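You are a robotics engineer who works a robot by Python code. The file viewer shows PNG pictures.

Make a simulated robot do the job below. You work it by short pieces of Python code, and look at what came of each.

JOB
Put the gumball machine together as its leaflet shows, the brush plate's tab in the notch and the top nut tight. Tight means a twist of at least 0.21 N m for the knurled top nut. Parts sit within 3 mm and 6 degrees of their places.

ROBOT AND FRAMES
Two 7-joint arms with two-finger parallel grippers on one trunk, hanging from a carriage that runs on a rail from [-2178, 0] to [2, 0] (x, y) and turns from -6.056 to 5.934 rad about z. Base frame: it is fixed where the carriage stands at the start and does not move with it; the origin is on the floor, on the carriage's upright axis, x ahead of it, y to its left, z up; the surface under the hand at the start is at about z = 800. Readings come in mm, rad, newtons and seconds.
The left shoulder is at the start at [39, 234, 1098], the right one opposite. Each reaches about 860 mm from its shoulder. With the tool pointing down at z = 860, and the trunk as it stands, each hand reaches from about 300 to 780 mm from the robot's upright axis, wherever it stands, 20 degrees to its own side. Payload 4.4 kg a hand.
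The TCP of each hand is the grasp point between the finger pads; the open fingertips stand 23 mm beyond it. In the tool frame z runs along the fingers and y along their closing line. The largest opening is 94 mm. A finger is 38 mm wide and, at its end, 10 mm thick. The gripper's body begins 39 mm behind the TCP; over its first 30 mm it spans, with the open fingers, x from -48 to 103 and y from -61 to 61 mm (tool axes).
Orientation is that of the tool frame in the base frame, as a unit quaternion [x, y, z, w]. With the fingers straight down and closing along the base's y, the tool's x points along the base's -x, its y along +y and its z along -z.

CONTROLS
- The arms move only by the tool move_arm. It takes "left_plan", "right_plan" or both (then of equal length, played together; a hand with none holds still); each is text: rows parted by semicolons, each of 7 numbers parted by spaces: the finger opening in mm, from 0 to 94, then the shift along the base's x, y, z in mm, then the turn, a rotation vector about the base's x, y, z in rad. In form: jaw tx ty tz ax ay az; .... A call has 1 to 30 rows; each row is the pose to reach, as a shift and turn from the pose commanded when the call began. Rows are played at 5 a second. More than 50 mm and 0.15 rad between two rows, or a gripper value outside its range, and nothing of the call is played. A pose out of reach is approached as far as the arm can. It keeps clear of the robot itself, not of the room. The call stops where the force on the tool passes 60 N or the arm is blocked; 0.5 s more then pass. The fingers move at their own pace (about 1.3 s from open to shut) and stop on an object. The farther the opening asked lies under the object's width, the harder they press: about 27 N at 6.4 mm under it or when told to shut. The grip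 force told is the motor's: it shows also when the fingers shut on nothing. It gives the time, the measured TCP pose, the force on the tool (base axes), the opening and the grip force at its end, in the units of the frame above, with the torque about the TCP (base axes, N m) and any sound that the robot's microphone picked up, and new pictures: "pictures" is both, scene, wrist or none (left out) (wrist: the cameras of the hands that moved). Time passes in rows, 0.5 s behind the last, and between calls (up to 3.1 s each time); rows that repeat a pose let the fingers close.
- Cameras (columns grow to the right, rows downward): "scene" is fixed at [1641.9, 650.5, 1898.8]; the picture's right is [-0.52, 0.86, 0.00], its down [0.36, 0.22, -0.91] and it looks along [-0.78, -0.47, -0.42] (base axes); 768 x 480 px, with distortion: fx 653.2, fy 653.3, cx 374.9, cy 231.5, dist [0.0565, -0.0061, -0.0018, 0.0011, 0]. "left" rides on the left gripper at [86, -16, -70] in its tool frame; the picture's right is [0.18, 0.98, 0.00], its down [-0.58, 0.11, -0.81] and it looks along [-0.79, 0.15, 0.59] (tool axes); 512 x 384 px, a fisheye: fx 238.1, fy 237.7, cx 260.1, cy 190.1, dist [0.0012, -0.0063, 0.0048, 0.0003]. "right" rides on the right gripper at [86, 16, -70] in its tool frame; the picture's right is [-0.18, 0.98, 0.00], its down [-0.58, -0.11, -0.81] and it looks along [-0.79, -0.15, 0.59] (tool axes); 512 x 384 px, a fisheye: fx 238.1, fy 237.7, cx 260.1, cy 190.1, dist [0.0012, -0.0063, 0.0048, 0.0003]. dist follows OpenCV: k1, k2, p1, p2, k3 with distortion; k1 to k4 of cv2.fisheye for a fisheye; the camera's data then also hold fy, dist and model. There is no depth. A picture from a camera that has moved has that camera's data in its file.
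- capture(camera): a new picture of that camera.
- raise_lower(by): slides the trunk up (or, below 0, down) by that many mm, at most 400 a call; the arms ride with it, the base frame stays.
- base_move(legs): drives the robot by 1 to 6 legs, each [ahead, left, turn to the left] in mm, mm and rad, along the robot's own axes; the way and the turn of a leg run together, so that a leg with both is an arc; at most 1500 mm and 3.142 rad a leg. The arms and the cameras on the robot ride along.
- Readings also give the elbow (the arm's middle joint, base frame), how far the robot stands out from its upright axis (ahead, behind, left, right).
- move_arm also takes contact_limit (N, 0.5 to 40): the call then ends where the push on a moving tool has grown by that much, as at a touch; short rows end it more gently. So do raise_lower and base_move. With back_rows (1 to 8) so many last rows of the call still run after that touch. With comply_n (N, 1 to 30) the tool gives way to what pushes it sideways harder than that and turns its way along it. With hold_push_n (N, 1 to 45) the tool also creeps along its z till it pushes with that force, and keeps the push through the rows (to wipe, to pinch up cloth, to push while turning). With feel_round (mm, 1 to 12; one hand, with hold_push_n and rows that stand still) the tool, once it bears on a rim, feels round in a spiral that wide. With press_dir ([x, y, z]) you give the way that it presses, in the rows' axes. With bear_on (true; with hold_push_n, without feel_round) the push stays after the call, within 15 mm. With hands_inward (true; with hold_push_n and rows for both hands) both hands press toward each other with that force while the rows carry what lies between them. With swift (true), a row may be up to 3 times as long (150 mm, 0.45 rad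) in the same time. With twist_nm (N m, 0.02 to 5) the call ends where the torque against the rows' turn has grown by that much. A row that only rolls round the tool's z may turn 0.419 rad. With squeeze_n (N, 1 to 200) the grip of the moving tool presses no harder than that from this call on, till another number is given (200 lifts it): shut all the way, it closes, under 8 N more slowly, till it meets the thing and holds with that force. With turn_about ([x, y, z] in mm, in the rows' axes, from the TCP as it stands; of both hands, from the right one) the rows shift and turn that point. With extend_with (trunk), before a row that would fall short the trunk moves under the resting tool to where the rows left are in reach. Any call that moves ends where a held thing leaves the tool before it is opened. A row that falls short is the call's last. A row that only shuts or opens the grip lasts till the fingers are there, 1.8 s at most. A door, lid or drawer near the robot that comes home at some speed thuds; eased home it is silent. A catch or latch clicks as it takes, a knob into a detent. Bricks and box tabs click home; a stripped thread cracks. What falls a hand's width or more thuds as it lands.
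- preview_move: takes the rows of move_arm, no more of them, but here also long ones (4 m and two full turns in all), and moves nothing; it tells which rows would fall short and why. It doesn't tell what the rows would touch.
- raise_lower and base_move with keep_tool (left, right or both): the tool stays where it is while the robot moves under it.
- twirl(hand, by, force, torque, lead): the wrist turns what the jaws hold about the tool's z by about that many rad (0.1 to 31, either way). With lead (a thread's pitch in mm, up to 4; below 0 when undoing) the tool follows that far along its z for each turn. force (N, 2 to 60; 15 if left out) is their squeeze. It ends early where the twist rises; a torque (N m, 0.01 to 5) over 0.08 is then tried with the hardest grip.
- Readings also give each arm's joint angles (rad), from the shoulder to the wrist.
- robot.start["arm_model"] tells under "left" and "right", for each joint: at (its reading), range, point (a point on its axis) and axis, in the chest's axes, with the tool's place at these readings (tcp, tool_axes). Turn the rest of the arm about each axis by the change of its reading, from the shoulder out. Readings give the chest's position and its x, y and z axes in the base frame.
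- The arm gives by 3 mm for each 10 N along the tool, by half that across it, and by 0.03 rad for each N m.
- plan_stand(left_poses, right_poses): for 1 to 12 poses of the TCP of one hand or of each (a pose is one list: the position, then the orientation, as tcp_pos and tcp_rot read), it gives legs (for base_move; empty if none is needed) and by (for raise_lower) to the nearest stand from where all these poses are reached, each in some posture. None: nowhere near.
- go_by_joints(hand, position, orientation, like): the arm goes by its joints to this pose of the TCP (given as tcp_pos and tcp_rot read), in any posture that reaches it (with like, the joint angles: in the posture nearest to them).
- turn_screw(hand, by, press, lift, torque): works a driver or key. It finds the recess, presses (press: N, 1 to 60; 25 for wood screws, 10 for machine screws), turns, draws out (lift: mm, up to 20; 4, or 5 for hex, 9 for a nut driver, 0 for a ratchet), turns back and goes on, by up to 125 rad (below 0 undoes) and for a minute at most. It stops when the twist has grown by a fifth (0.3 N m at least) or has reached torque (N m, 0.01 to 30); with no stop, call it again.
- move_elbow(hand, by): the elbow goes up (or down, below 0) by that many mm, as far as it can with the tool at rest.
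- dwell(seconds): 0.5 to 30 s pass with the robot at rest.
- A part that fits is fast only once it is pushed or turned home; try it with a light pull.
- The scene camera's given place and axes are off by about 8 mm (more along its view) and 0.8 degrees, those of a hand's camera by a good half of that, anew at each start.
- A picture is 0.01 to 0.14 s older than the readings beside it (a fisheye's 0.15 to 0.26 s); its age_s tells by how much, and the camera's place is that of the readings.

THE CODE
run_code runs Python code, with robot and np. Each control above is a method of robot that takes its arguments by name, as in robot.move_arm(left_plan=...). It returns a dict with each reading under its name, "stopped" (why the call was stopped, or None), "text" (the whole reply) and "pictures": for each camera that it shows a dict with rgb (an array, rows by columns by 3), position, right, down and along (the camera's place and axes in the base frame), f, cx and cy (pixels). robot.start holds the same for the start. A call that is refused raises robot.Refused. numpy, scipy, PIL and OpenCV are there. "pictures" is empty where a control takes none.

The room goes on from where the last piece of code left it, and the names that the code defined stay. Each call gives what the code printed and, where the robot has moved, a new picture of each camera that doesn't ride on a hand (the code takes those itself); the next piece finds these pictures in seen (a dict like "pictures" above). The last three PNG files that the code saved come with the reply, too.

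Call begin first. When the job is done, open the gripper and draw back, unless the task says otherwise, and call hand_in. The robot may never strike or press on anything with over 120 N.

Request:
begin()

```text
The code runs in /workdir/runs/start0.
time: 0.0
left_tcp_pos: [620.4, 70.6, 1093.6]
left_tcp_rot: [-0.001, 1.0, 0.001, 0.0]
left_wrist_force: [-0.1, 0.6, 0.0]
left_moment: [-0.02, 0.02, -0.01]
left_finger_gap: 94.2
left_finger_force: 0.0
left_joint angles: [1.749, 0.25, -1.403, 1.129, 1.639, -1.834, 0.904]
left_elbow: [402.1, 296.9, 1168.8]
right_tcp_pos: [530.9, -322.7, 1185.1]
right_tcp_rot: [0.0, 1.0, 0.0, 0.0]
right_wrist_force: [-0.4, 0.7, 0.7]
right_moment: [0.03, -0.04, 0.01]
right_finger_gap: 94.0
right_finger_force: 0.0
right_joint angles: [1.946, 0.84, -1.424, 1.487, -1.337, 2.009, -2.423]
right_elbow: [291.4, -490.9, 1202.1]
trunk travel left (down, up): [-475.0, 295.0]
robot x, y, heading: [1.9, 1.1, 0.004]
stands out: [677.0, 94.0, 374.0, 567.0]
chest position: [-1.1, 0.1, 1097.6]
chest axes: [[1.0, 0.0, 0.0], [0.0, 1.0, 0.0], [0.0, 0.0, 1.0]]
at 0 s; pictures: scene
```

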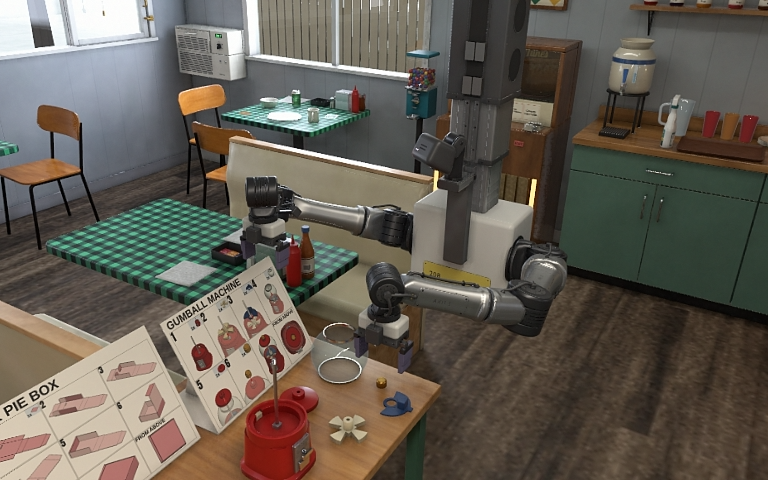

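```python
from PIL import Image
import cv2, json
print(robot.start.keys())
print(robot.start['arm_model'])
for c in ['scene','left','right']:
    r=robot.capture(camera=c)
    p=r['pictures'][c]
    print(c,{k:v for k,v in p.items() if k!='rgb'})
    im=Image.fromarray(p['rgb'])
    if c=='scene':
        im=im.crop((130,230,470,480)).resize((1360,1000),Image.LANCZOS)
    else: im=im.resize((1024,768),Image.LANCZOS)
    im.save(c+'.png')
```

```text
dict_keys(['stopped', 'text', 'time', 'left_tcp_pos', 'left_tcp_rot', 'left_wrist_force', 'left_moment', 'left_finger_gap', 'left_finger_force', 'left_joint angles', 'left_elbow', 'right_tcp_pos', 'right_tcp_rot', 'right_wrist_force', 'right_moment', 'right_finger_gap', 'right_finger_force', 'right_joint angles', 'right_elbow', 'trunk travel left (down, up)', 'robot x, y, heading', 'stands out', 'chest position', 'chest axes', 'pictures', 'arm_model'])
{'left': {'at': [1.7483, 0.24993, -1.40359, 1.1294, 1.63974, -1.83417, 0.90373], 'range': [[-1.15192, 2.96706], [-0.40143, 2.56563], [-2.56563, 2.56563], [0.03491, 2.51327], [-2.86234, 2.86234], [-2.00713, 2.00713], [-3.00197, 3.00197]], 'point': [[40.0, 161.4, 0.0], [40.0, 234.3, 0.0], [147.1, 262.1, 19.2], [403.7, 297.1, 70.6], [490.2, 237.9, 99.8], [622.5, 70.1, 157.4], [622.5, 70.1, 102.4]], 'axis': [[0.0, -1.0, 0.0], [-0.1766, 0.0, 0.9843], [-0.9537, -0.2474, -0.1711], [0.2147, -0.1613, -0.9633], [-0.5979, 0.7582, -0.2602], [-0.7852, -0.6192, 0.0001], [0.0002, 0.0, 1.0]], 'slides': [False, False, False, False, False, False, False], 'tcp': [622.5, 70.1, -4.6], 'tool_axes': [[-1.0, -0.0006, 0.0002], [-0.0006, 1.0, 0.0], [-0.0002, 0.0, -1.0]]}, 'right': {'at': [1.94657, 0.83933, -1.42419, 1.48702, -1.3364, 2.00957, -2.42199], 'range': [[-1.15192, 2.96706], [-0.40143, 2.56563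], [-2.56563, 2.56563], [0.03491, 2.51327], [-2.86234, 2.86234], [-2.00713, 2.00713], [-3.00197, 3.00197]], 'point': [[40.0, -161.4, 0.0], [40.0, -234.4, 0.0], [109.8, -318.0, 27.6], [292.4, -492.4, 104.5], [381.1, -455.2, 155.4], [531.8, -323.3, 249.5], [531.8, -323.3, 194.5]], 'axis': [[0.0, -1.0, 0.0], [0.3671, 0.0, -0.9302], [0.6213, -0.7442, 0.2452], [-0.4643, -0.0976, 0.8803], [0.681, 0.5962, 0.4252], [-0.6587, 0.7524, -0.0001], [0.0003, 0.0002, -1.0]], 'slides': [False, False, False, False, False, False, False], 'tcp': [531.8, -323.2, 87.5], 'tool_axes': [[-1.0, 0.0006, -0.0003], [0.0006, 1.0, 0.0002], [0.0003, 0.0002, -1.0]]}}
scene {'position': array([1641.9,  650.5, 1898.8]), 'right': array([-0.5178,  0.8555,  0.    ]), 'down': array([ 0.359 ,  0.2173, -0.9077]), 'along': array([-0.7765, -0.47  , -0.4197]), 'f': 653.2, 'cx': 374.9, 'cy': 231.5, 'fy': 653.3, 'dist': array([ 0.0565, -0.0061, -0.0018,  0.0011,  0.    ]), 'model': 'radial', 'age_s': 0.109}
left {'position': array([ 534.7,   54.2, 1162.2]), 'right': array([-1.846e-01,  9.828e-01, -4.000e-04]), 'down': array([0.5815, 0.1096, 0.8061]), 'along': array([ 0.7923,  0.1487, -0.5918]), 'f': 238.1, 'cx': 260.1, 'cy': 190.1, 'fy': 237.7, 'dist': array([ 0.0012, -0.0063,  0.0048,  0.0003]), 'model': 'fisheye', 'age_s': 0.185}
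right {'position': array([ 443.1, -307.5, 1255.9]), 'right': array([0.1852, 0.9827, 0.001 ]), 'down': array([ 0.5816, -0.1105,  0.806 ]), 'along': array([ 0.7921, -0.1487, -0.592 ]), 'f': 238.1, 'cx': 260.1, 'cy': 190.1, 'fy': 237.7, 'dist': array([ 0.0012, -0.0063,  0.0048,  0.0003]), 'model': 'fisheye', 'age_s': 0.206}
at 0 s; pictures: scene.png, left.png, right.png
```

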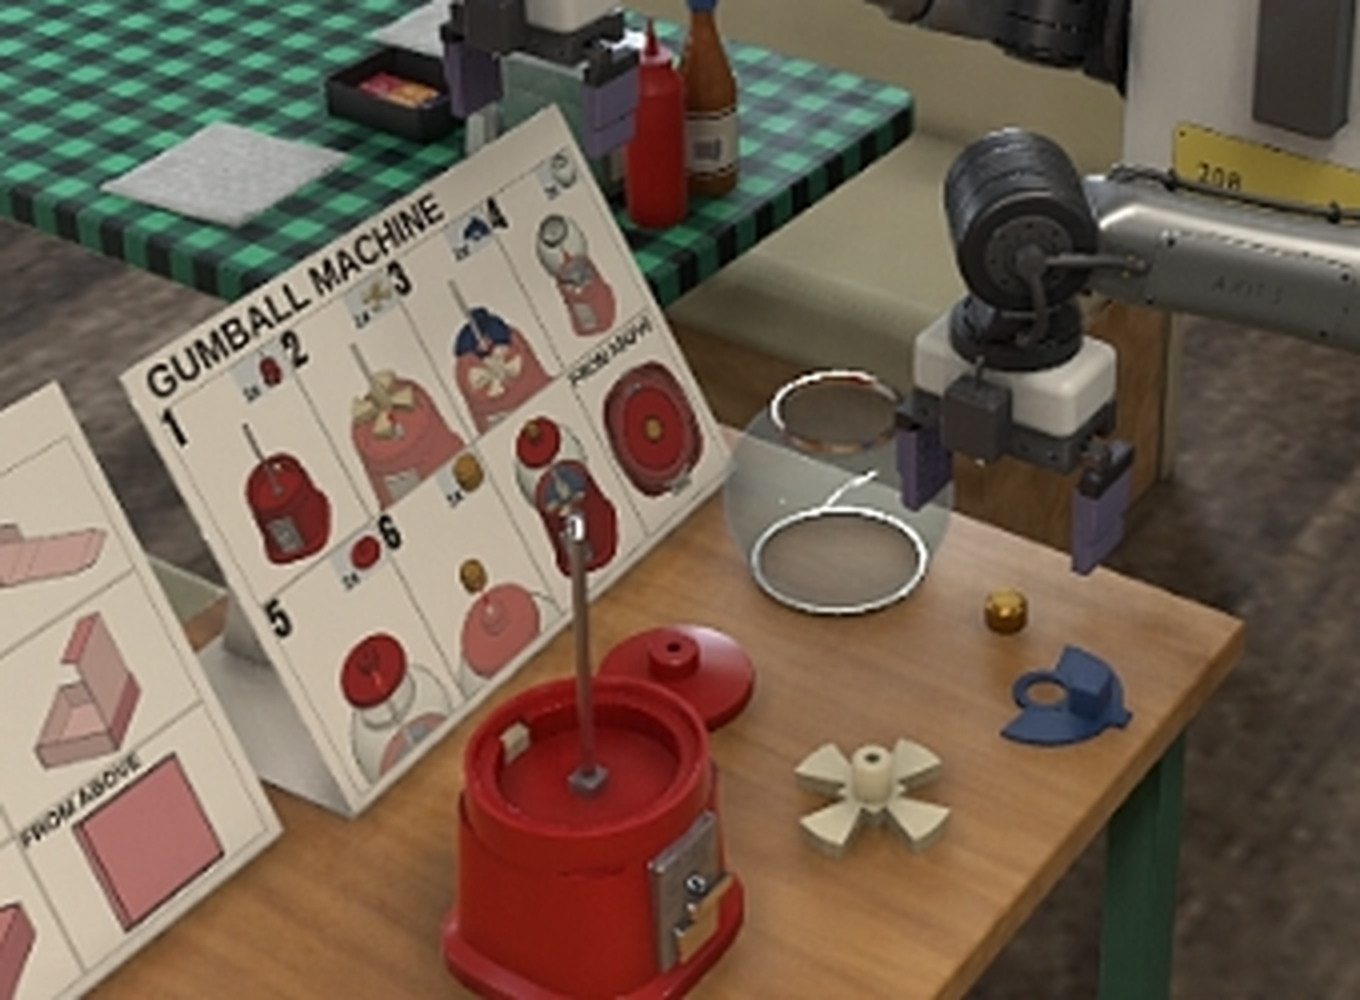

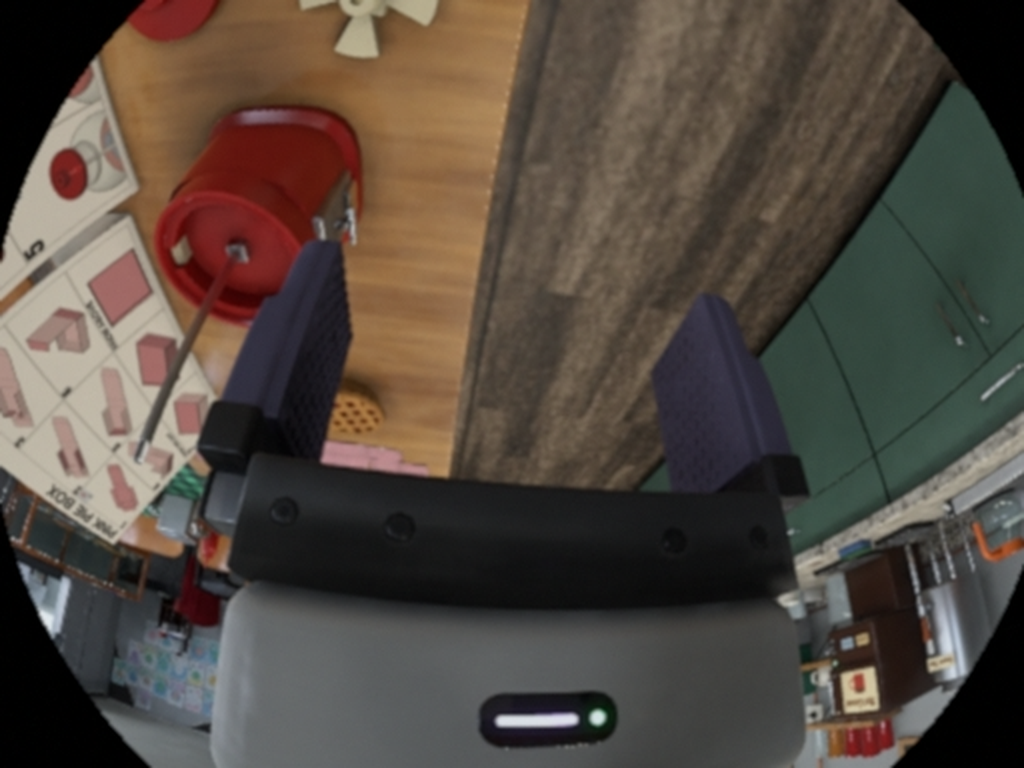

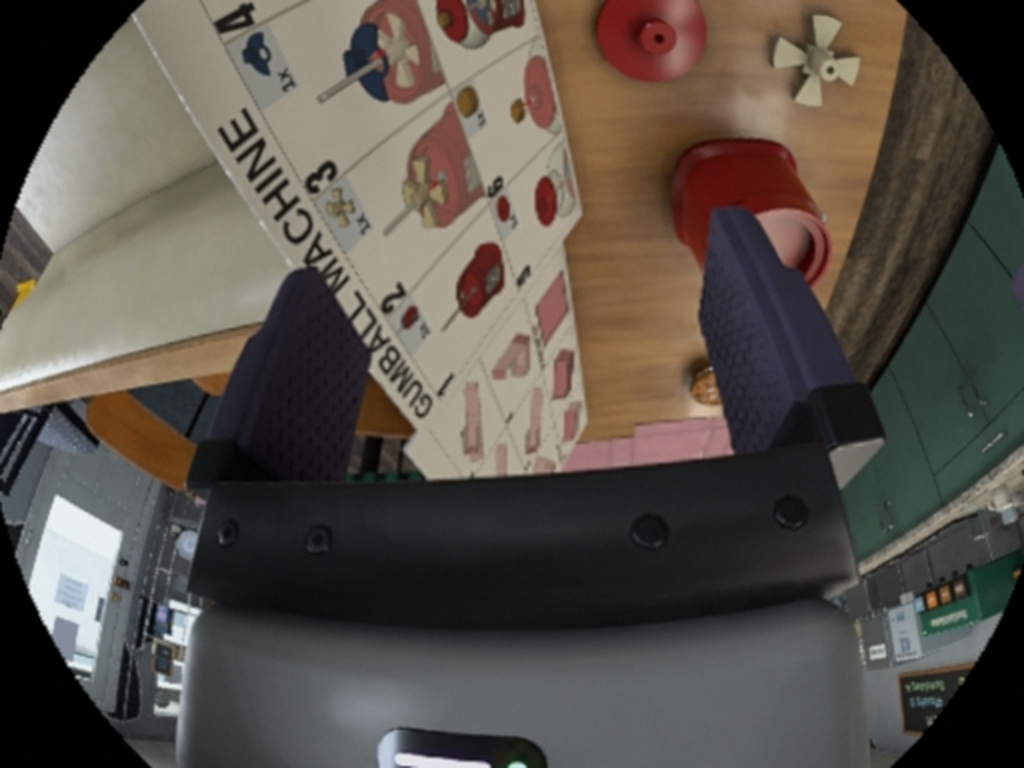

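```python
from scipy.spatial.transform import Rotation as Rot
import numpy as np, cv2
from PIL import Image, ImageDraw
np.set_printoptions(precision=2,suppress=True,linewidth=160)
def K(p): return np.array([[p['f'],0,p['cx']],[0,p['fy'],p['cy']],[0,0,1.]])
def Rc(p): return np.array([p['right'],p['down'],p['along']]).T
def ray(p,u,v):
    if p['model']=='fisheye':
        x=(u-p['cx'])/p['f']; y=(v-p['cy'])/p['fy']; td=np.hypot(x,y); th=td; k=p['dist']
        for _ in range(20):
            th=td/(1+k[0]*th**2+k[1]*th**4+k[2]*th**6+k[3]*th**8)
        d=np.array([x/td*np.sin(th),y/td*np.sin(th),np.cos(th)]) if td>1e-9 else np.array([0,0,1.])
    else:
        q=cv2.undistortPoints(np.array([[[u,v]]],float),K(p),np.array(p['dist'],float))[0,0]
        d=np.array([q[0],q[1],1.])
    d=Rc(p)@d
    return d/np.linalg.norm(d)
def proj(p,P):
    P=np.atleast_2d(np.array(P,float)); c=(P-p['position'])@Rc(p)
    if p['model']=='fisheye':
        r=np.hypot(c[:,0],c[:,1]); th=np.arctan2(r,c[:,2]); k=p['dist']
        td=th*(1+k[0]*th**2+k[1]*th**4+k[2]*th**6+k[3]*th**8)
        r=np.maximum(r,1e-9)
        return np.stack([p['cx']+p['f']*td*c[:,0]/r,p['cy']+p['fy']*td*c[:,1]/r],1)
    q,_=cv2.projectPoints(c,np.zeros(3),np.zeros(3),K(p),np.array(p['dist'],float))
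    return q[:,0]
def onz(p,u,v,z):
    d=ray(p,u,v); return p['position']+d*(z-p['position'][2])/d[2]
def tri(obs):
    A=np.zeros((3,3)); b=np.zeros(3)
    for p,u,v in obs:
        d=ray(p,u,v); M=np.eye(3)-np.outer(d,d); A+=M; b+=M@p['position']
    X=np.linalg.solve(A,b)
    return X,[np.round(proj(p,X)[0]-[u,v],1) for p,u,v in obs]
def cap(c): return robot.capture(camera=c)['pictures'][c]
S0=cap('scene'); L0=cap('left'); R0=cap('right')
def sc(u,v): return (130+(u+.5)/4-.5,230+(v+.5)/4-.5)
for n,(u,v),z in [('nut',(1005,612),808),('brush',(1045,690),803),('wheel',(872,800),808),('lid',(675,680),808),('globe bottom',(840,562),802),('corner',(1243,625),800),('leaf bl',(355,815),800),('leaf br',(735,470),800)]:
    print(n,onz(S0,*sc(u,v),z))
print('rod base',tri([(S0,*sc(588,778)),(L0,237/2,252/2)]))
print('rod top',tri([(S0,*sc(574,520)),(L0,141/2,457/2)]))
print('lid top',tri([(S0,*sc(674,648)),(R0,659/2,39/2)]))
print('wheel top',tri([(S0,*sc(872,757)),(R0,829/2,71/2)]))
print('leaf tl',tri([(S0,*sc(120,378)),(R0,415/2,432/2)]))
```

```text
nut [431.51 -63.75 808.  ]
brush [480.34  -5.11 803.  ]
wheel [625.93 -41.04 808.  ]
lid [ 599.25 -208.89  808.  ]
globe bottom [ 436.77 -191.97  802.  ]
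corner [352.44  72.44 800.  ]
leaf bl [ 787.95 -304.32  800.  ]
leaf br [ 383.8  -319.32  800.  ]
rod base (array([ 771.79, -131.11,  891.46]), [array([0.7, 0.8]), array([-1.2,  0.5])])
rod top (array([ 773.44, -127.83, 1070.47]), [array([-0.2, -0.3]), array([ 0.6, -0.4])])
lid top (array([ 565.67, -214.49,  810.39]), [array([ 6.4, -0.7]), array([-6.4,  5.6])])
wheel top (array([591.68, -42.83, 822.11]), [array([ 7. , -2.5]), array([-6.8,  4.5])])
leaf tl (array([ 779.37, -465.56, 1048.83]), [array([0.1, 0.2]), array([-0.1,  0.2])])
at 0 s; pictures: none, as the robot has not moved
```

```python
ST={'r':robot.start}
def upd(r):
    ST['r']=r; return r
def pose(h):
    r=ST['r']; return np.array(r[h+'_tcp_pos'],float), Rot.from_quat(r[h+'_tcp_rot'])
def gap(h): return ST['r'][h+'_finger_gap']
JAW={'left':94.,'right':94.}
DOWN=Rot.from_quat([0,1,0,0])
def Rz(deg): return Rot.from_rotvec([0,0,np.radians(deg)])
def ori(yaw,tilt=0):
    # yaw: base direction (deg) toward which the camera looks (tool -x); tilt>0: fingers lean toward that direction (camera below), <0: away (camera above)
    return Rz(yaw)*Rot.from_rotvec([0,-np.radians(tilt),0])*DOWN
def rows_to(h,pts,jaw=None,step=40,astep=0.13,start=None):
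    p0,r0=pose(h) if start is None else start
    rows=[]; pp,rr=p0,r0
    j=JAW[h] if jaw is None else jaw
    for p,r in pts:
        p=np.array(p,float); r=rr if r is None else r
        dv=(r*rr.inv()).as_rotvec()
        n=int(max(1,np.ceil(np.linalg.norm(p-pp)/step),np.ceil(np.linalg.norm(dv)/astep)))
        for i in range(1,n+1):
            pi=pp+(p-pp)*i/n; ri=Rot.from_rotvec(dv*i/n)*rr
            rows.append([j,*(pi-p0),*((ri*r0.inv()).as_rotvec())])
        pp,rr=p,r
    return rows
def txt(rows): return '; '.join(' '.join('%.4f'%x for x in r) for r in rows)
def show(r,h=None):
    for hh in ([h] if h else ['left','right']):
        print(hh,'pos',np.array(r[hh+'_tcp_pos']),'rot',np.round(r[hh+'_tcp_rot'],4).tolist(),'F',r[hh+'_wrist_force'],'M',r[hh+'_moment'],'gap',r[hh+'_finger_gap'],'grip',r[hh+'_finger_force'])
    print('  t',r['time'],'stopped',r['stopped'], {k:v for k,v in r.items() if 'sound' in k or 'heard' in k})
def prev(h,pts,**k):
    r=robot.preview_move(**{h+'_plan':txt(rows_to(h,pts,**k))}); print(r['text']); return r
def camera_at(h,p,r):
    return np.array(p)+r.apply([86,16 if h=='right' else -16,-70])
print(ori(0).as_quat(), ori(-90,25).apply([0,0,1]), camera_at('right',[600,-230,1090],ori(-90,20)))
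prev('right',[([600,-230,1150],ori(-90,20))])
prev('left',[([560,-100,1150],ori(-90,20))])
```

```text
[0. 1. 0. 0.] [ 0.   -0.42 -0.91] [ 616.   -125.25 1126.36]
every row is in reach
every row is in reach
at 0 s; pictures: scene
```

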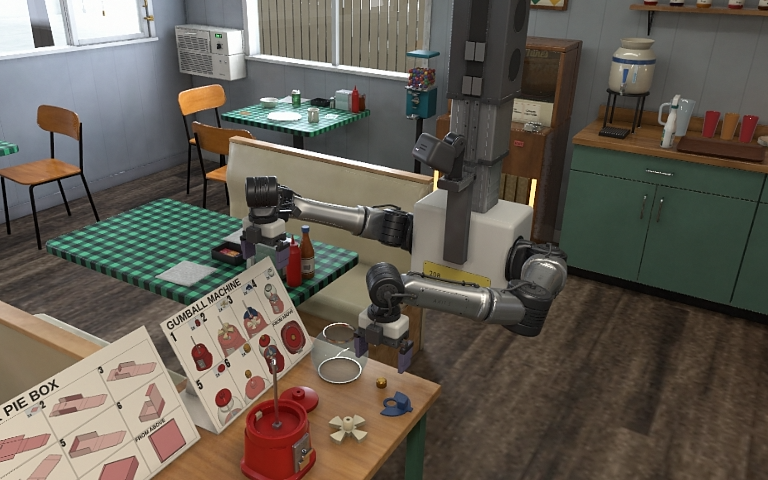

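```python
def go(h,pts,jaw=None,step=40,astep=0.13,hold=0,quiet=False,**k):
    if jaw is not None: JAW[h]=jaw
    rows=rows_to(h,pts,step=step,astep=astep)
    rows+= [rows[-1]]*hold
    assert len(rows)<=30,len(rows)
    r=upd(robot.move_arm(**{h+'_plan':txt(rows)},**k))
    if not quiet or r['stopped']: show(r,h)
    return r
def save(p,name,scale=2,rot=0,crop=None):
    im=Image.fromarray(p['rgb'])
    if crop: im=im.crop(crop)
    im=im.resize((int(im.width*scale),int(im.height*scale)),Image.LANCZOS)
    if rot: im=im.rotate(rot,expand=True)
    im.save(name+'.png')
def rect(p,origin,ex,ey,w,h,res):
    # rectified picture of the plane origin + ex*a + ey*b (a right, b down), res px/mm
    a,b=np.meshgrid(np.arange(int(w*res))/res,np.arange(int(h*res))/res)
    P=np.array(origin,float)+a.reshape(-1,1)*np.array(ex,float)+b.reshape(-1,1)*np.array(ey,float)
    uv=proj(p,P).astype(np.float32).reshape(a.shape+(2,))
    return cv2.remap(p['rgb'],uv[...,0],uv[...,1],cv2.INTER_CUBIC)
r=go('right',[([430,-420,1260],None)])
print(r['text'])
r=go('left',[([600,-60,1120],ori(-60,10)),([600,-200,1080],ori(-90,25))])
L1=cap('left'); save(L1,'a',2,180)
```

```text
right pos [ 428.8 -423.1 1255. ] rot [0.0, 1.0, 0.001, 0.001] F [0.7, 0.4, -0.5] M [0.02, 0.01, -0.02] gap 94.0 grip 0.1
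  t 1.3 stopped None {}
time: 1.3
left_tcp_pos: [620.6, 70.7, 1093.7]
left_tcp_rot: [-0.001, 1.0, 0.001, 0.0]
left_wrist_force: [0.3, 0.1, 0.0]
left_moment: [-0.02, 0.0, 0.0]
left_finger_gap: 94.2
left_finger_force: 0.0
left_joint angles: [1.747, 0.251, -1.403, 1.131, 1.639, -1.833, 0.904]
left_elbow: [402.1, 296.9, 1168.8]
right_tcp_pos: [428.8, -423.1, 1255.0]
right_tcp_rot: [0.0, 1.0, 0.001, 0.001]
right_wrist_force: [0.7, 0.4, -0.5]
right_moment: [0.02, 0.01, -0.02]
right_finger_gap: 94.0
right_finger_force: 0.1
right_joint angles: [2.552, 1.054, -1.993, 1.58, -1.094, 2.011, -2.609]
right_elbow: [166.3, -548.8, 1265.8]
right joints allow a turn about the tool's z of: [5.76, -0.349]
trunk travel left (down, up): [-475.0, 295.0]
robot x, y, heading: [1.9, 1.1, 0.004]
stands out: [677.0, 94.0, 374.0, 622.0]
chest position: [-1.0, 0.2, 1098.1]
chest axes: [[1.0, 0.0001, 0.0002], [-0.0001, 1.0, 0.0001], [-0.0002, -0.0001, 1.0]]
left pos [ 599.5 -199.2 1080.2] rot [0.691, 0.69, -0.156, 0.15] F [0.7, 0.8, -0.2] M [0.0, 0.02, -0.01] gap 94.2 grip 0.1
  t 4.6 stopped None {}
at 5 s; pictures: scene, a.png
```

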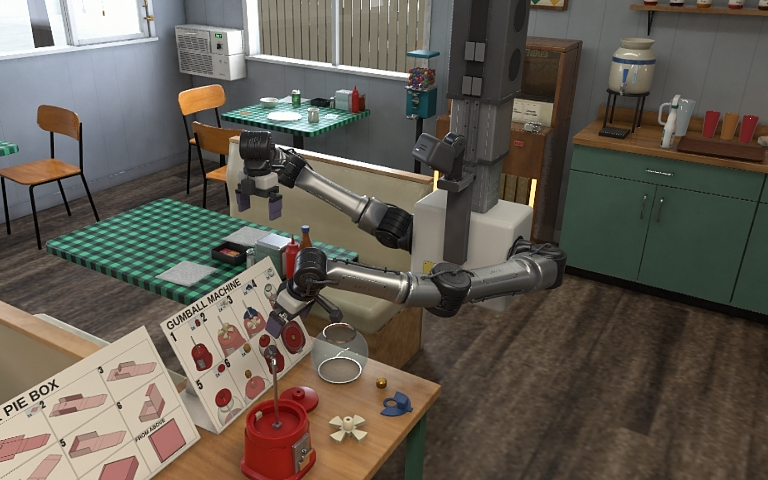

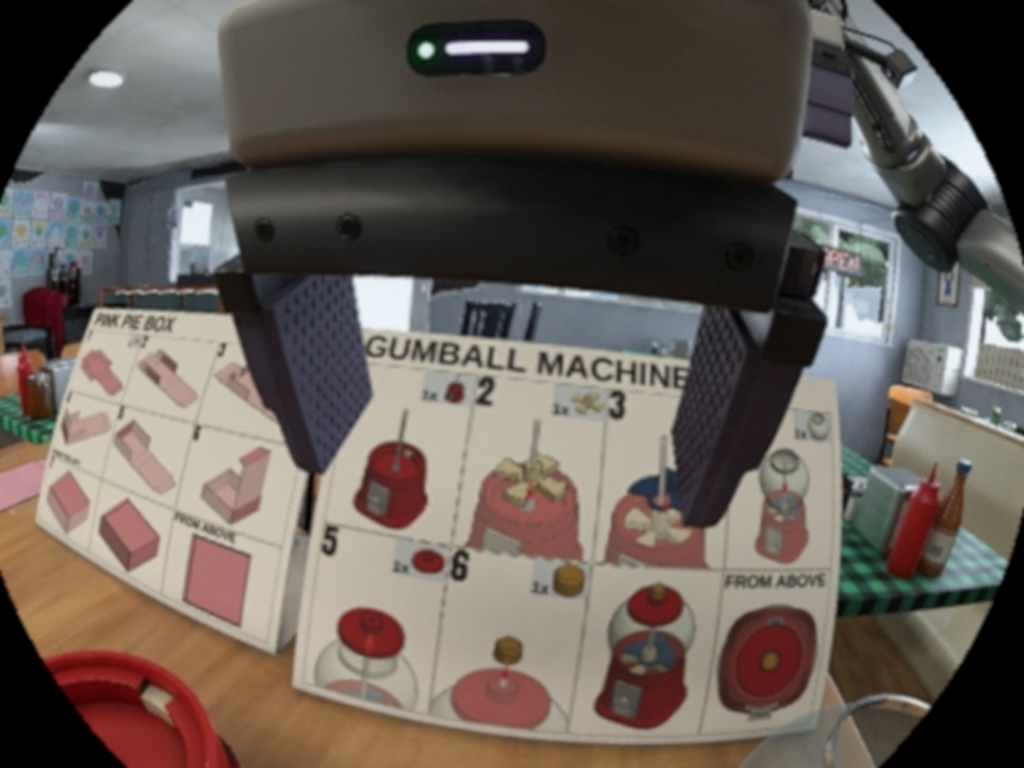

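```python
r=go('left',[([590,-325,1030],ori(-90,25))])
L2=cap('left'); 
ex=np.array([383.8-788,-319.3+304.3,0]); ex/=np.linalg.norm(ex)
ey=np.array([788-779.4,-304.3+465.6,800-1048.8]); ey-=ex*(ey@ex); ey/=np.linalg.norm(ey)
o=np.array([779.4,-465.6,1048.8])
Image.fromarray(rect(L2,o-ex*10-ey*10,ex,ey,430,320,3.4)).save('a.png')
save(L2,'b',2,180)
```

```text
left pos [ 598.4 -234.3 1065. ] rot [0.692, 0.689, -0.153, 0.154] F [-0.3, -0.1, 0.2] M [-0.03, 0.03, 0.0] gap 94.2 grip 0.0
  t 5.5 stopped None {}
at 6 s; pictures: scene, a.png, b.png
```

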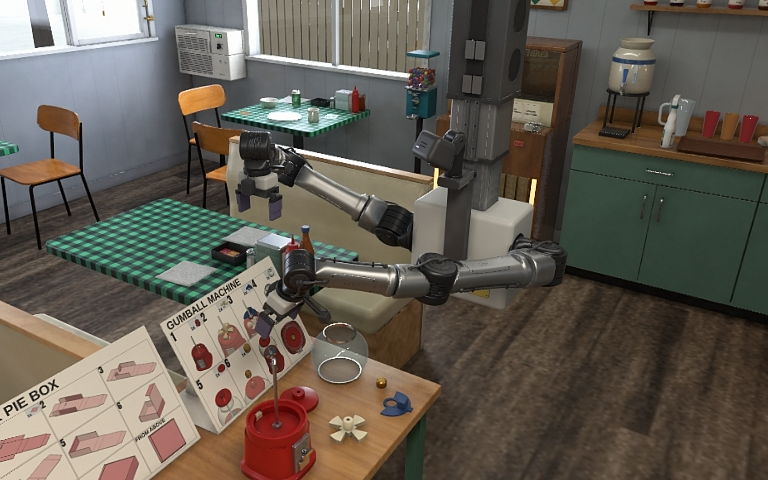

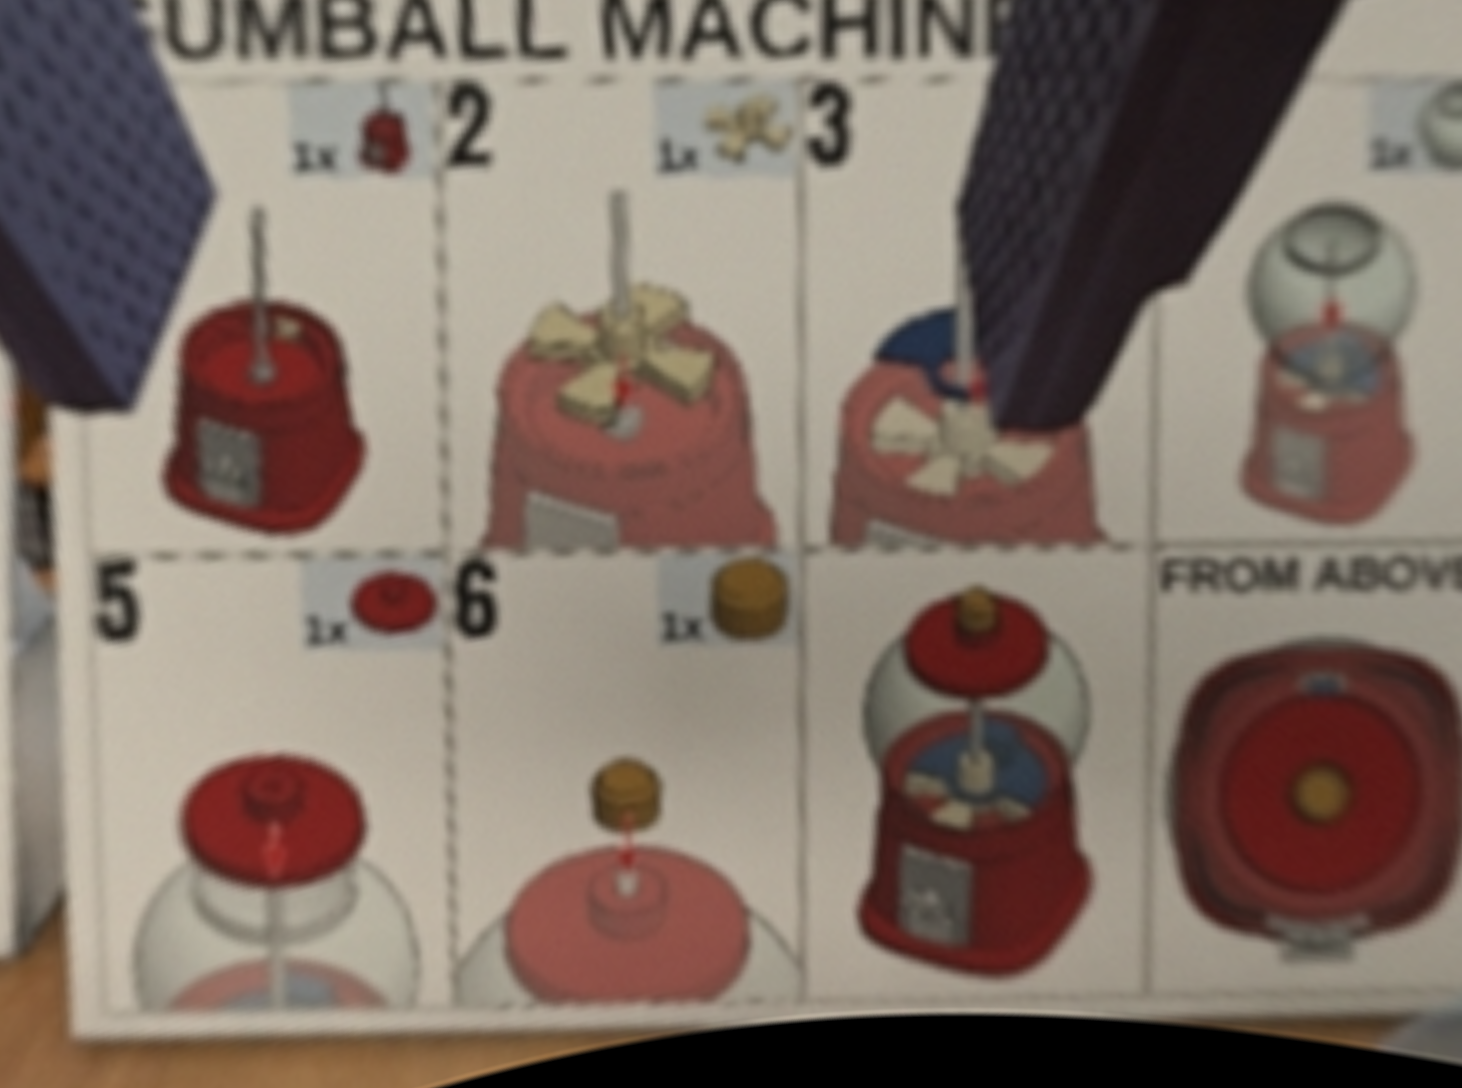

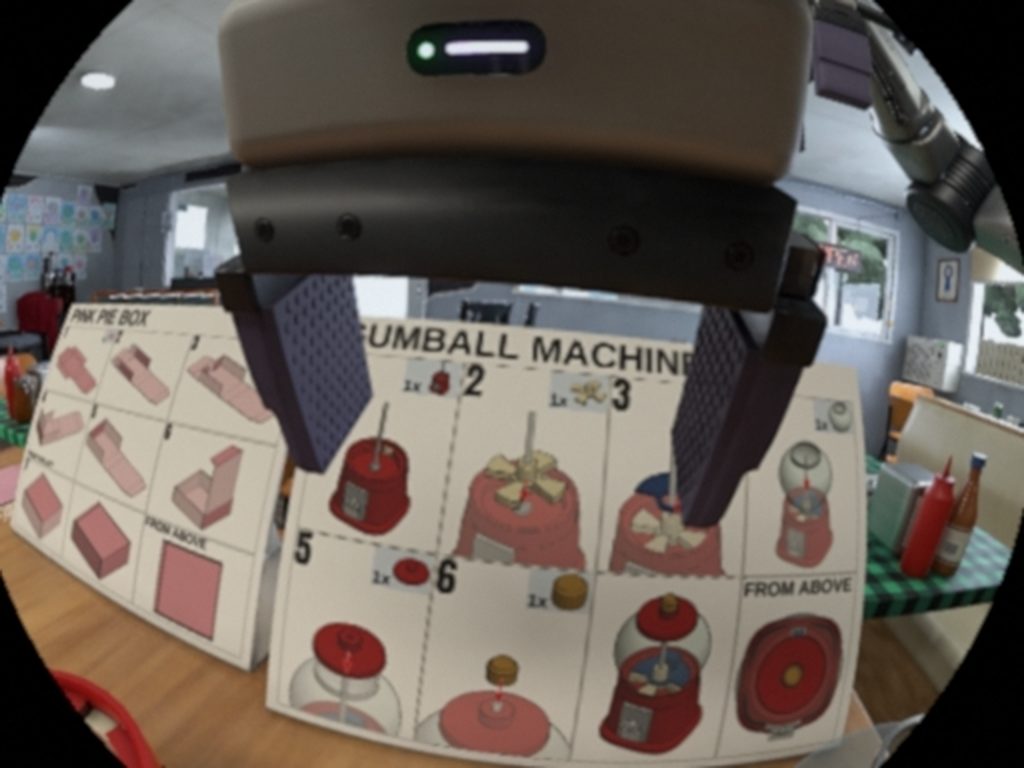

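```python
print(r['text'][:700])
def go(h,pts,jaw=None,step=40,astep=0.13,hold=0,quiet=False,**k):
    if jaw is not None: JAW[h]=jaw
    rows=rows_to(h,pts,step=step,astep=astep)
    rows+= [rows[-1]]*hold
    assert len(rows)<=30,len(rows)
    r=upd(robot.move_arm(**{h+'_plan':txt(rows)},**k))
    if not quiet or r['stopped']: show(r,h)
    notes(r)
    e=np.linalg.norm(np.array(pts[-1][0])-pose(h)[0])
    if e>3 and not r['stopped']: print('  !! short by',round(e,1))
    return r
STD=('time:','left_','right_','trunk travel','robot x','stands out','chest ','left joints','right joints')
def notes(r):
    for l in r['text'].split('\n'):
        if l.strip() and not l.startswith(STD): print('  >>',l)
r=go('left',[([510,-280,1075],ori(-90,25))])
L3=cap('left')
Image.fromarray(rect(L3,o+ex*100-ey*10,ex,ey,330,320,3.4)).save('a.png')
save(L3,'b',2,180)
```

```text
time: 5.5
left_tcp_pos: [598.4, -234.3, 1065.0]
left_tcp_rot: [0.692, 0.689, -0.153, 0.154]
left_wrist_force: [-0.3, -0.1, 0.2]
left_moment: [-0.03, 0.03, 0.0]
left_finger_gap: 94.2
left_finger_force: 0.0
left_joint angles: [1.695, -0.407, -1.316, 0.461, 1.717, -1.428, -0.7]
left_elbow: [368.2, 58.9, 1153.0]
left hand out of reach, approached as far as the arm can: row 2 (row 2: joint 2 at its end (1 is at the shoulder); short by 32.0 mm and 0.0 rad)
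right_tcp_pos: [429.1, -423.5, 1254.8]
right_tcp_rot: [0.001, 1.0, 0.0, 0.0]
right_wrist_force: [-0.9, 0.6, 0.8]
right_moment: [0.03, 0.03, -0.01]
right_finger_gap: 94.0
right_finger_force: 0.1
right_joint angles: [2.543, 1.063, -1.993, 1.595, -
left pos [ 513.4 -279.8 1074.7] rot [0.688, 0.693, -0.153, 0.153] F [-0.1, -0.1, -0.9] M [-0.01, 0.03, -0.03] gap 94.2 grip 0.1
  t 6.7 stopped None {}
  !! short by 3.4
at 7 s; pictures: scene, a.png, b.png
```

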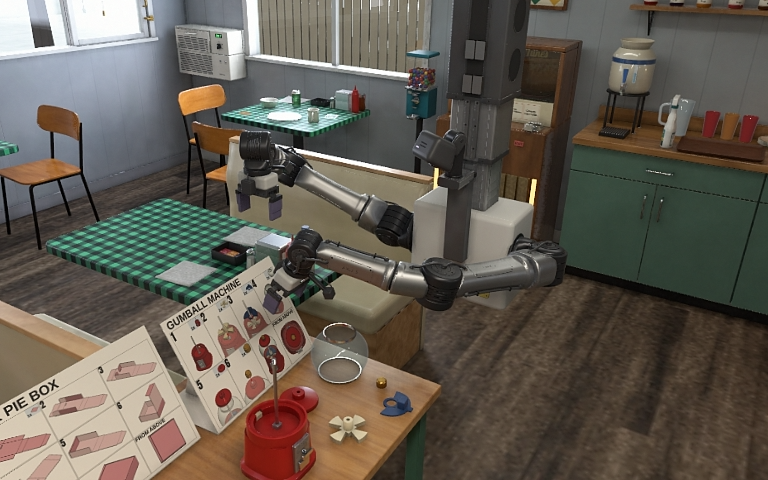

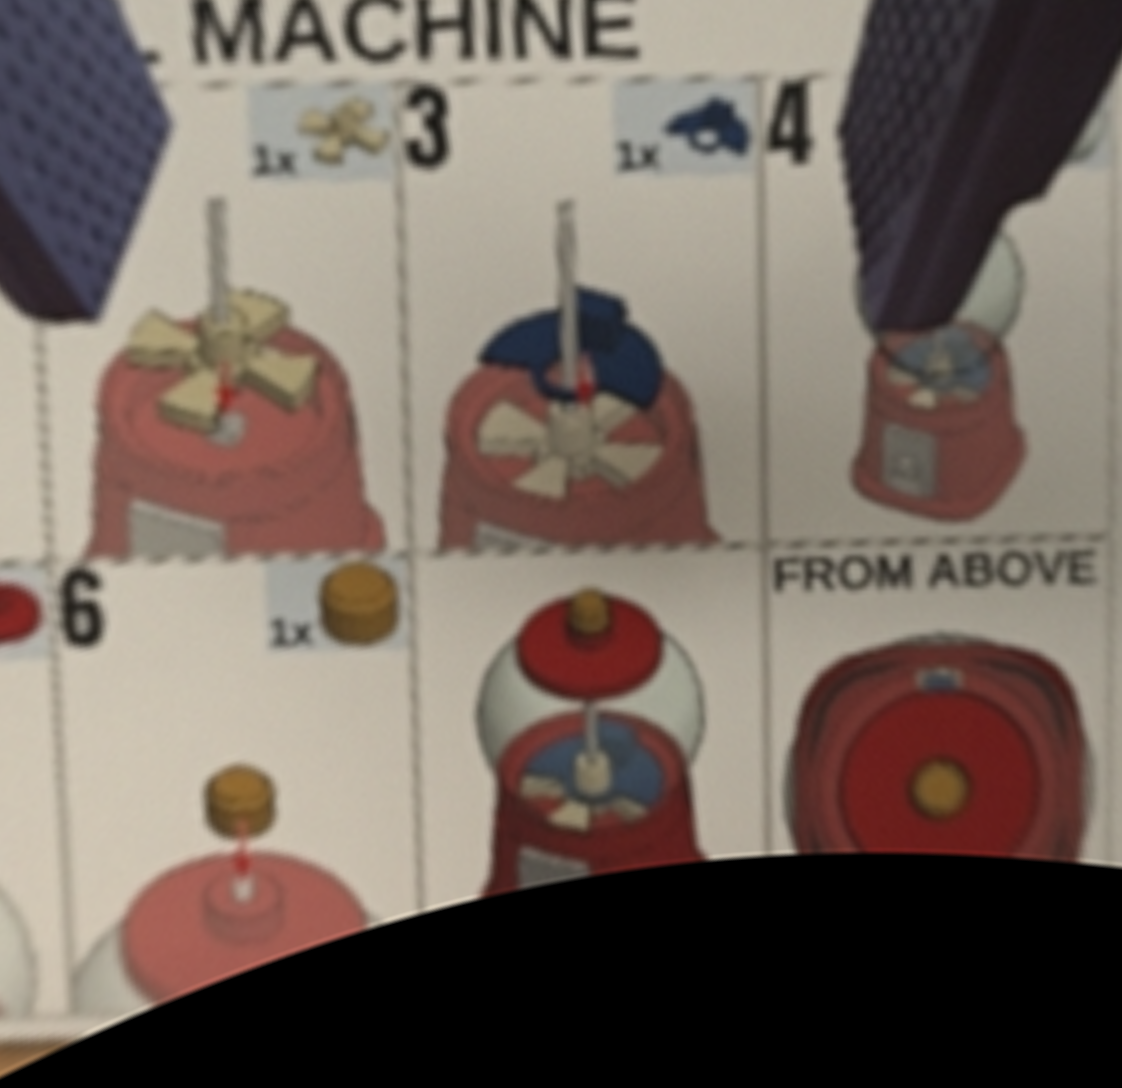

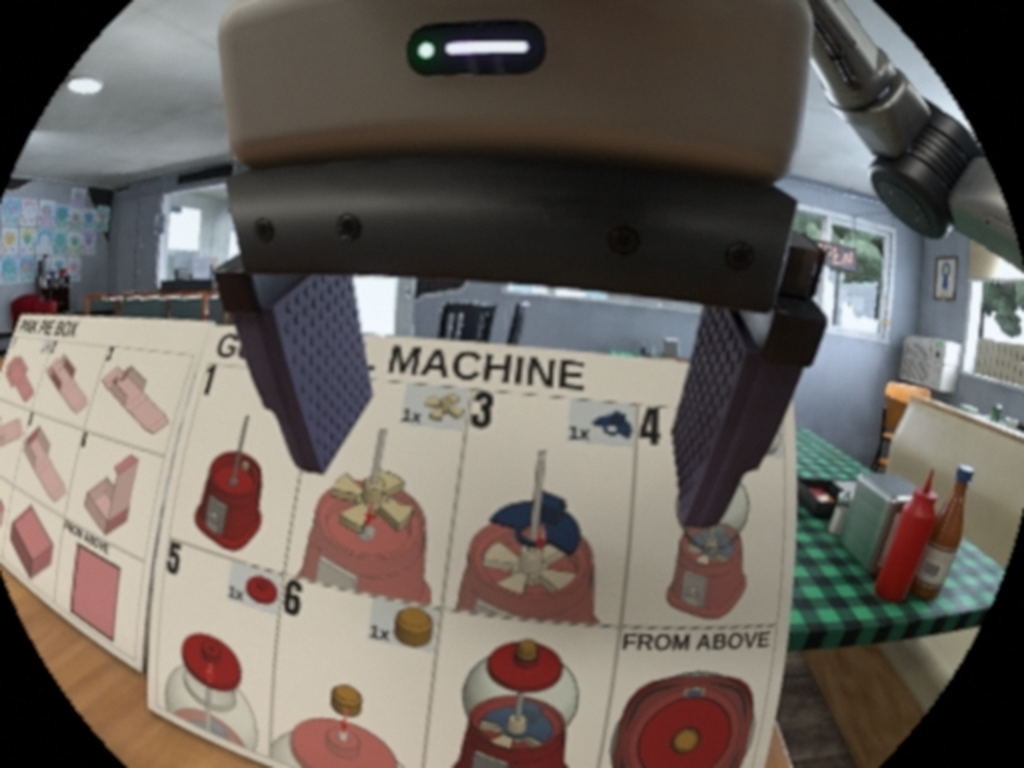

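```python
VL=[]
def snap(h,lst=None):
    r=robot.capture(camera=h); p=r['pictures'][h]
    p['tcp']=pose(h)[0]; p['R']=pose(h)[1]
    if lst is not None: lst.append(p)
    return p
for p_ in (L0,L1,L2,L3): VL.append(p_)
r=go('left',[([520,-150,1080],ori(-90,0))]); p=snap('left',VL); save(p,'a',2,180)
r=go('left',[([530,-70,1000],ori(-90,-10))]); p=snap('left',VL); save(p,'b',2,180)
r=go('left',[([620,-40,960],ori(-45,-10))]); p=snap('left',VL); save(p,'c',2,180)
```

```text
left pos [ 519.1 -150.6 1081. ] rot [0.708, 0.707, 0.0, 0.002] F [0.2, 0.3, 0.3] M [-0.06, 0.0, -0.04] gap 94.2 grip 0.1
  t 7.9 stopped None {}
left pos [530.  -66.  998.8] rot [0.705, 0.703, 0.061, -0.064] F [-0.1, -1.0, 0.6] M [0.02, 0.0, 0.0] gap 94.2 grip 0.0
  t 9.0 stopped None {}
  !! short by 4.2
left pos [619.1 -42.2 959.3] rot [0.381, 0.92, 0.032, -0.084] F [-0.5, -0.4, 0.4] M [-0.01, -0.03, -0.03] gap 94.2 grip 0.1
  t 10.8 stopped None {}
at 11 s; pictures: scene, a.png, b.png, c.png
```

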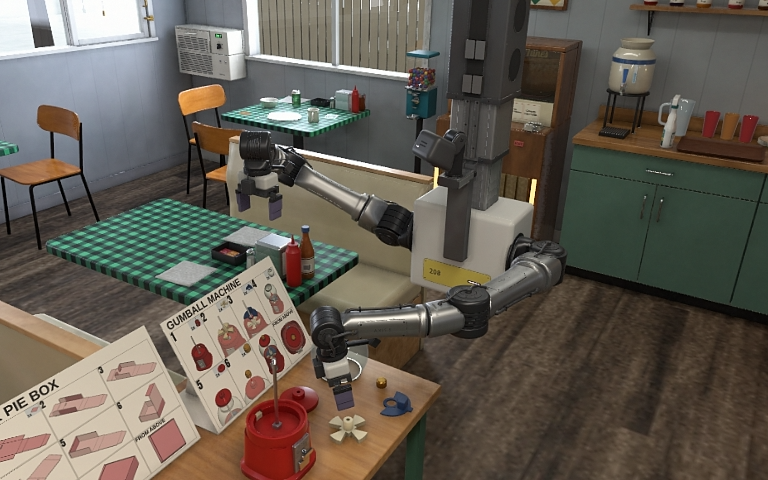

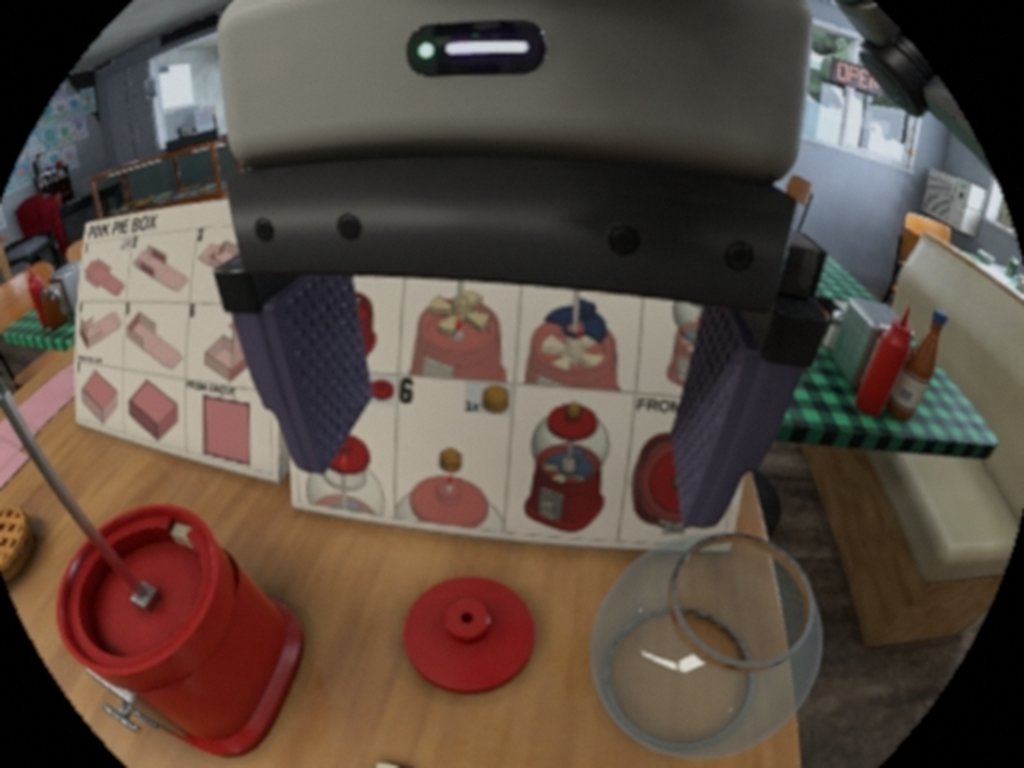

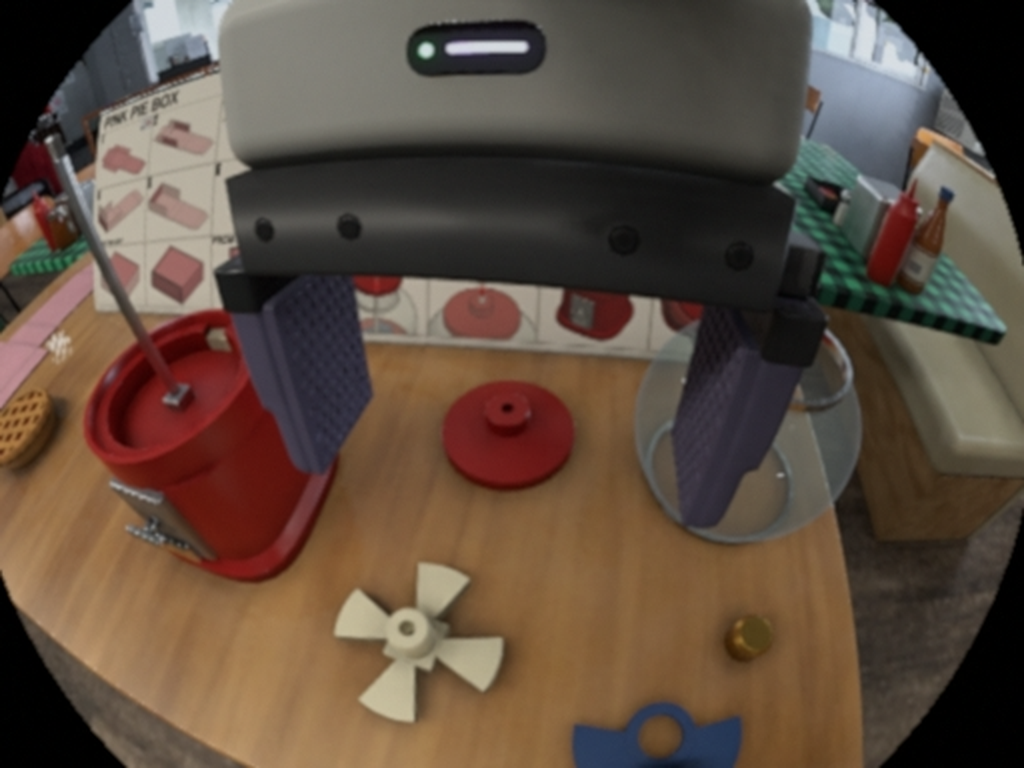

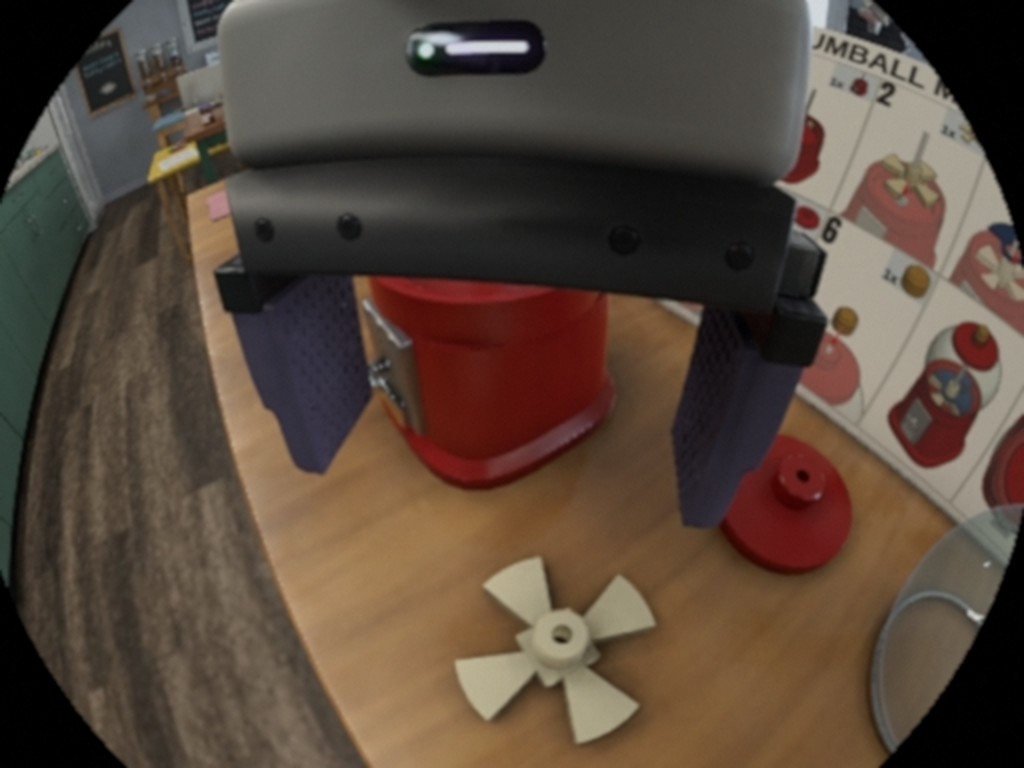

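```python
def settle(t=0.5):
    return upd(robot.dwell(seconds=t))
def snap(h,lst=None):
    r=robot.capture(camera=h); p=r['pictures'][h]
    if h+'_tcp_pos' in r: upd(r)
    p['tcp']=pose(h)[0]; p['R']=pose(h)[1]
    if lst is not None: lst.append(p)
    return p
print(robot.capture(camera='left').keys())
r=go('left',[([500,-10,930],ori(-90,-10))],hold=2); settle(); show(ST['r'],'left'); p=snap('left',VL); save(p,'a',2,180)
r=go('left',[([520,10,900],ori(-20,-10))],hold=2); settle(); show(ST['r'],'left'); p=snap('left',VL); save(p,'b',2,180)
r=go('left',[([540,0,930],ori(-60,0)),([500,10,900],ori(-130,0))],hold=2); settle(); show(ST['r'],'left'); p=snap('left',VL); save(p,'c',2,180)
```

```text
dict_keys(['stopped', 'text', 'taken', 'pictures'])
left pos [498.  -10.2 931.4] rot [0.705, 0.704, 0.063, -0.057] F [0.0, -0.1, 0.8] M [-0.01, 0.01, 0.02] gap 94.2 grip 0.1
  t 12.7 stopped None {}
left pos [497.9 -10.3 931.3] rot [0.705, 0.704, 0.062, -0.058] F [-0.7, 0.3, 1.0] M [0.03, 0.0, 0.01] gap 94.2 grip 0.1
  t 13.2 stopped None {}
left pos [522.3  10.4 900.5] rot [0.173, 0.981, 0.015, -0.086] F [0.5, 0.1, -0.3] M [0.0, 0.0, 0.01] gap 94.2 grip 0.1
  t 15.9 stopped None {}
left pos [522.5  10.1 900.6] rot [0.173, 0.981, 0.015, -0.086] F [-0.3, 0.3, 0.6] M [-0.03, 0.0, 0.01] gap 94.2 grip 0.1
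  t 16.4 stopped None {}
left pos [499.1  10.7 899.5] rot [0.905, 0.425, 0.001, 0.002] F [-0.2, 0.2, 0.9] M [-0.02, 0.03, -0.02] gap 94.2 grip 0.1
  t 20.1 stopped None {}
left pos [499.   10.2 899.7] rot [0.905, 0.426, 0.0, 0.002] F [-0.2, 0.1, 0.3] M [0.01, 0.04, 0.01] gap 94.2 grip 0.1
  t 20.6 stopped None {}
at 21 s; pictures: scene, a.png, b.png, c.png
```

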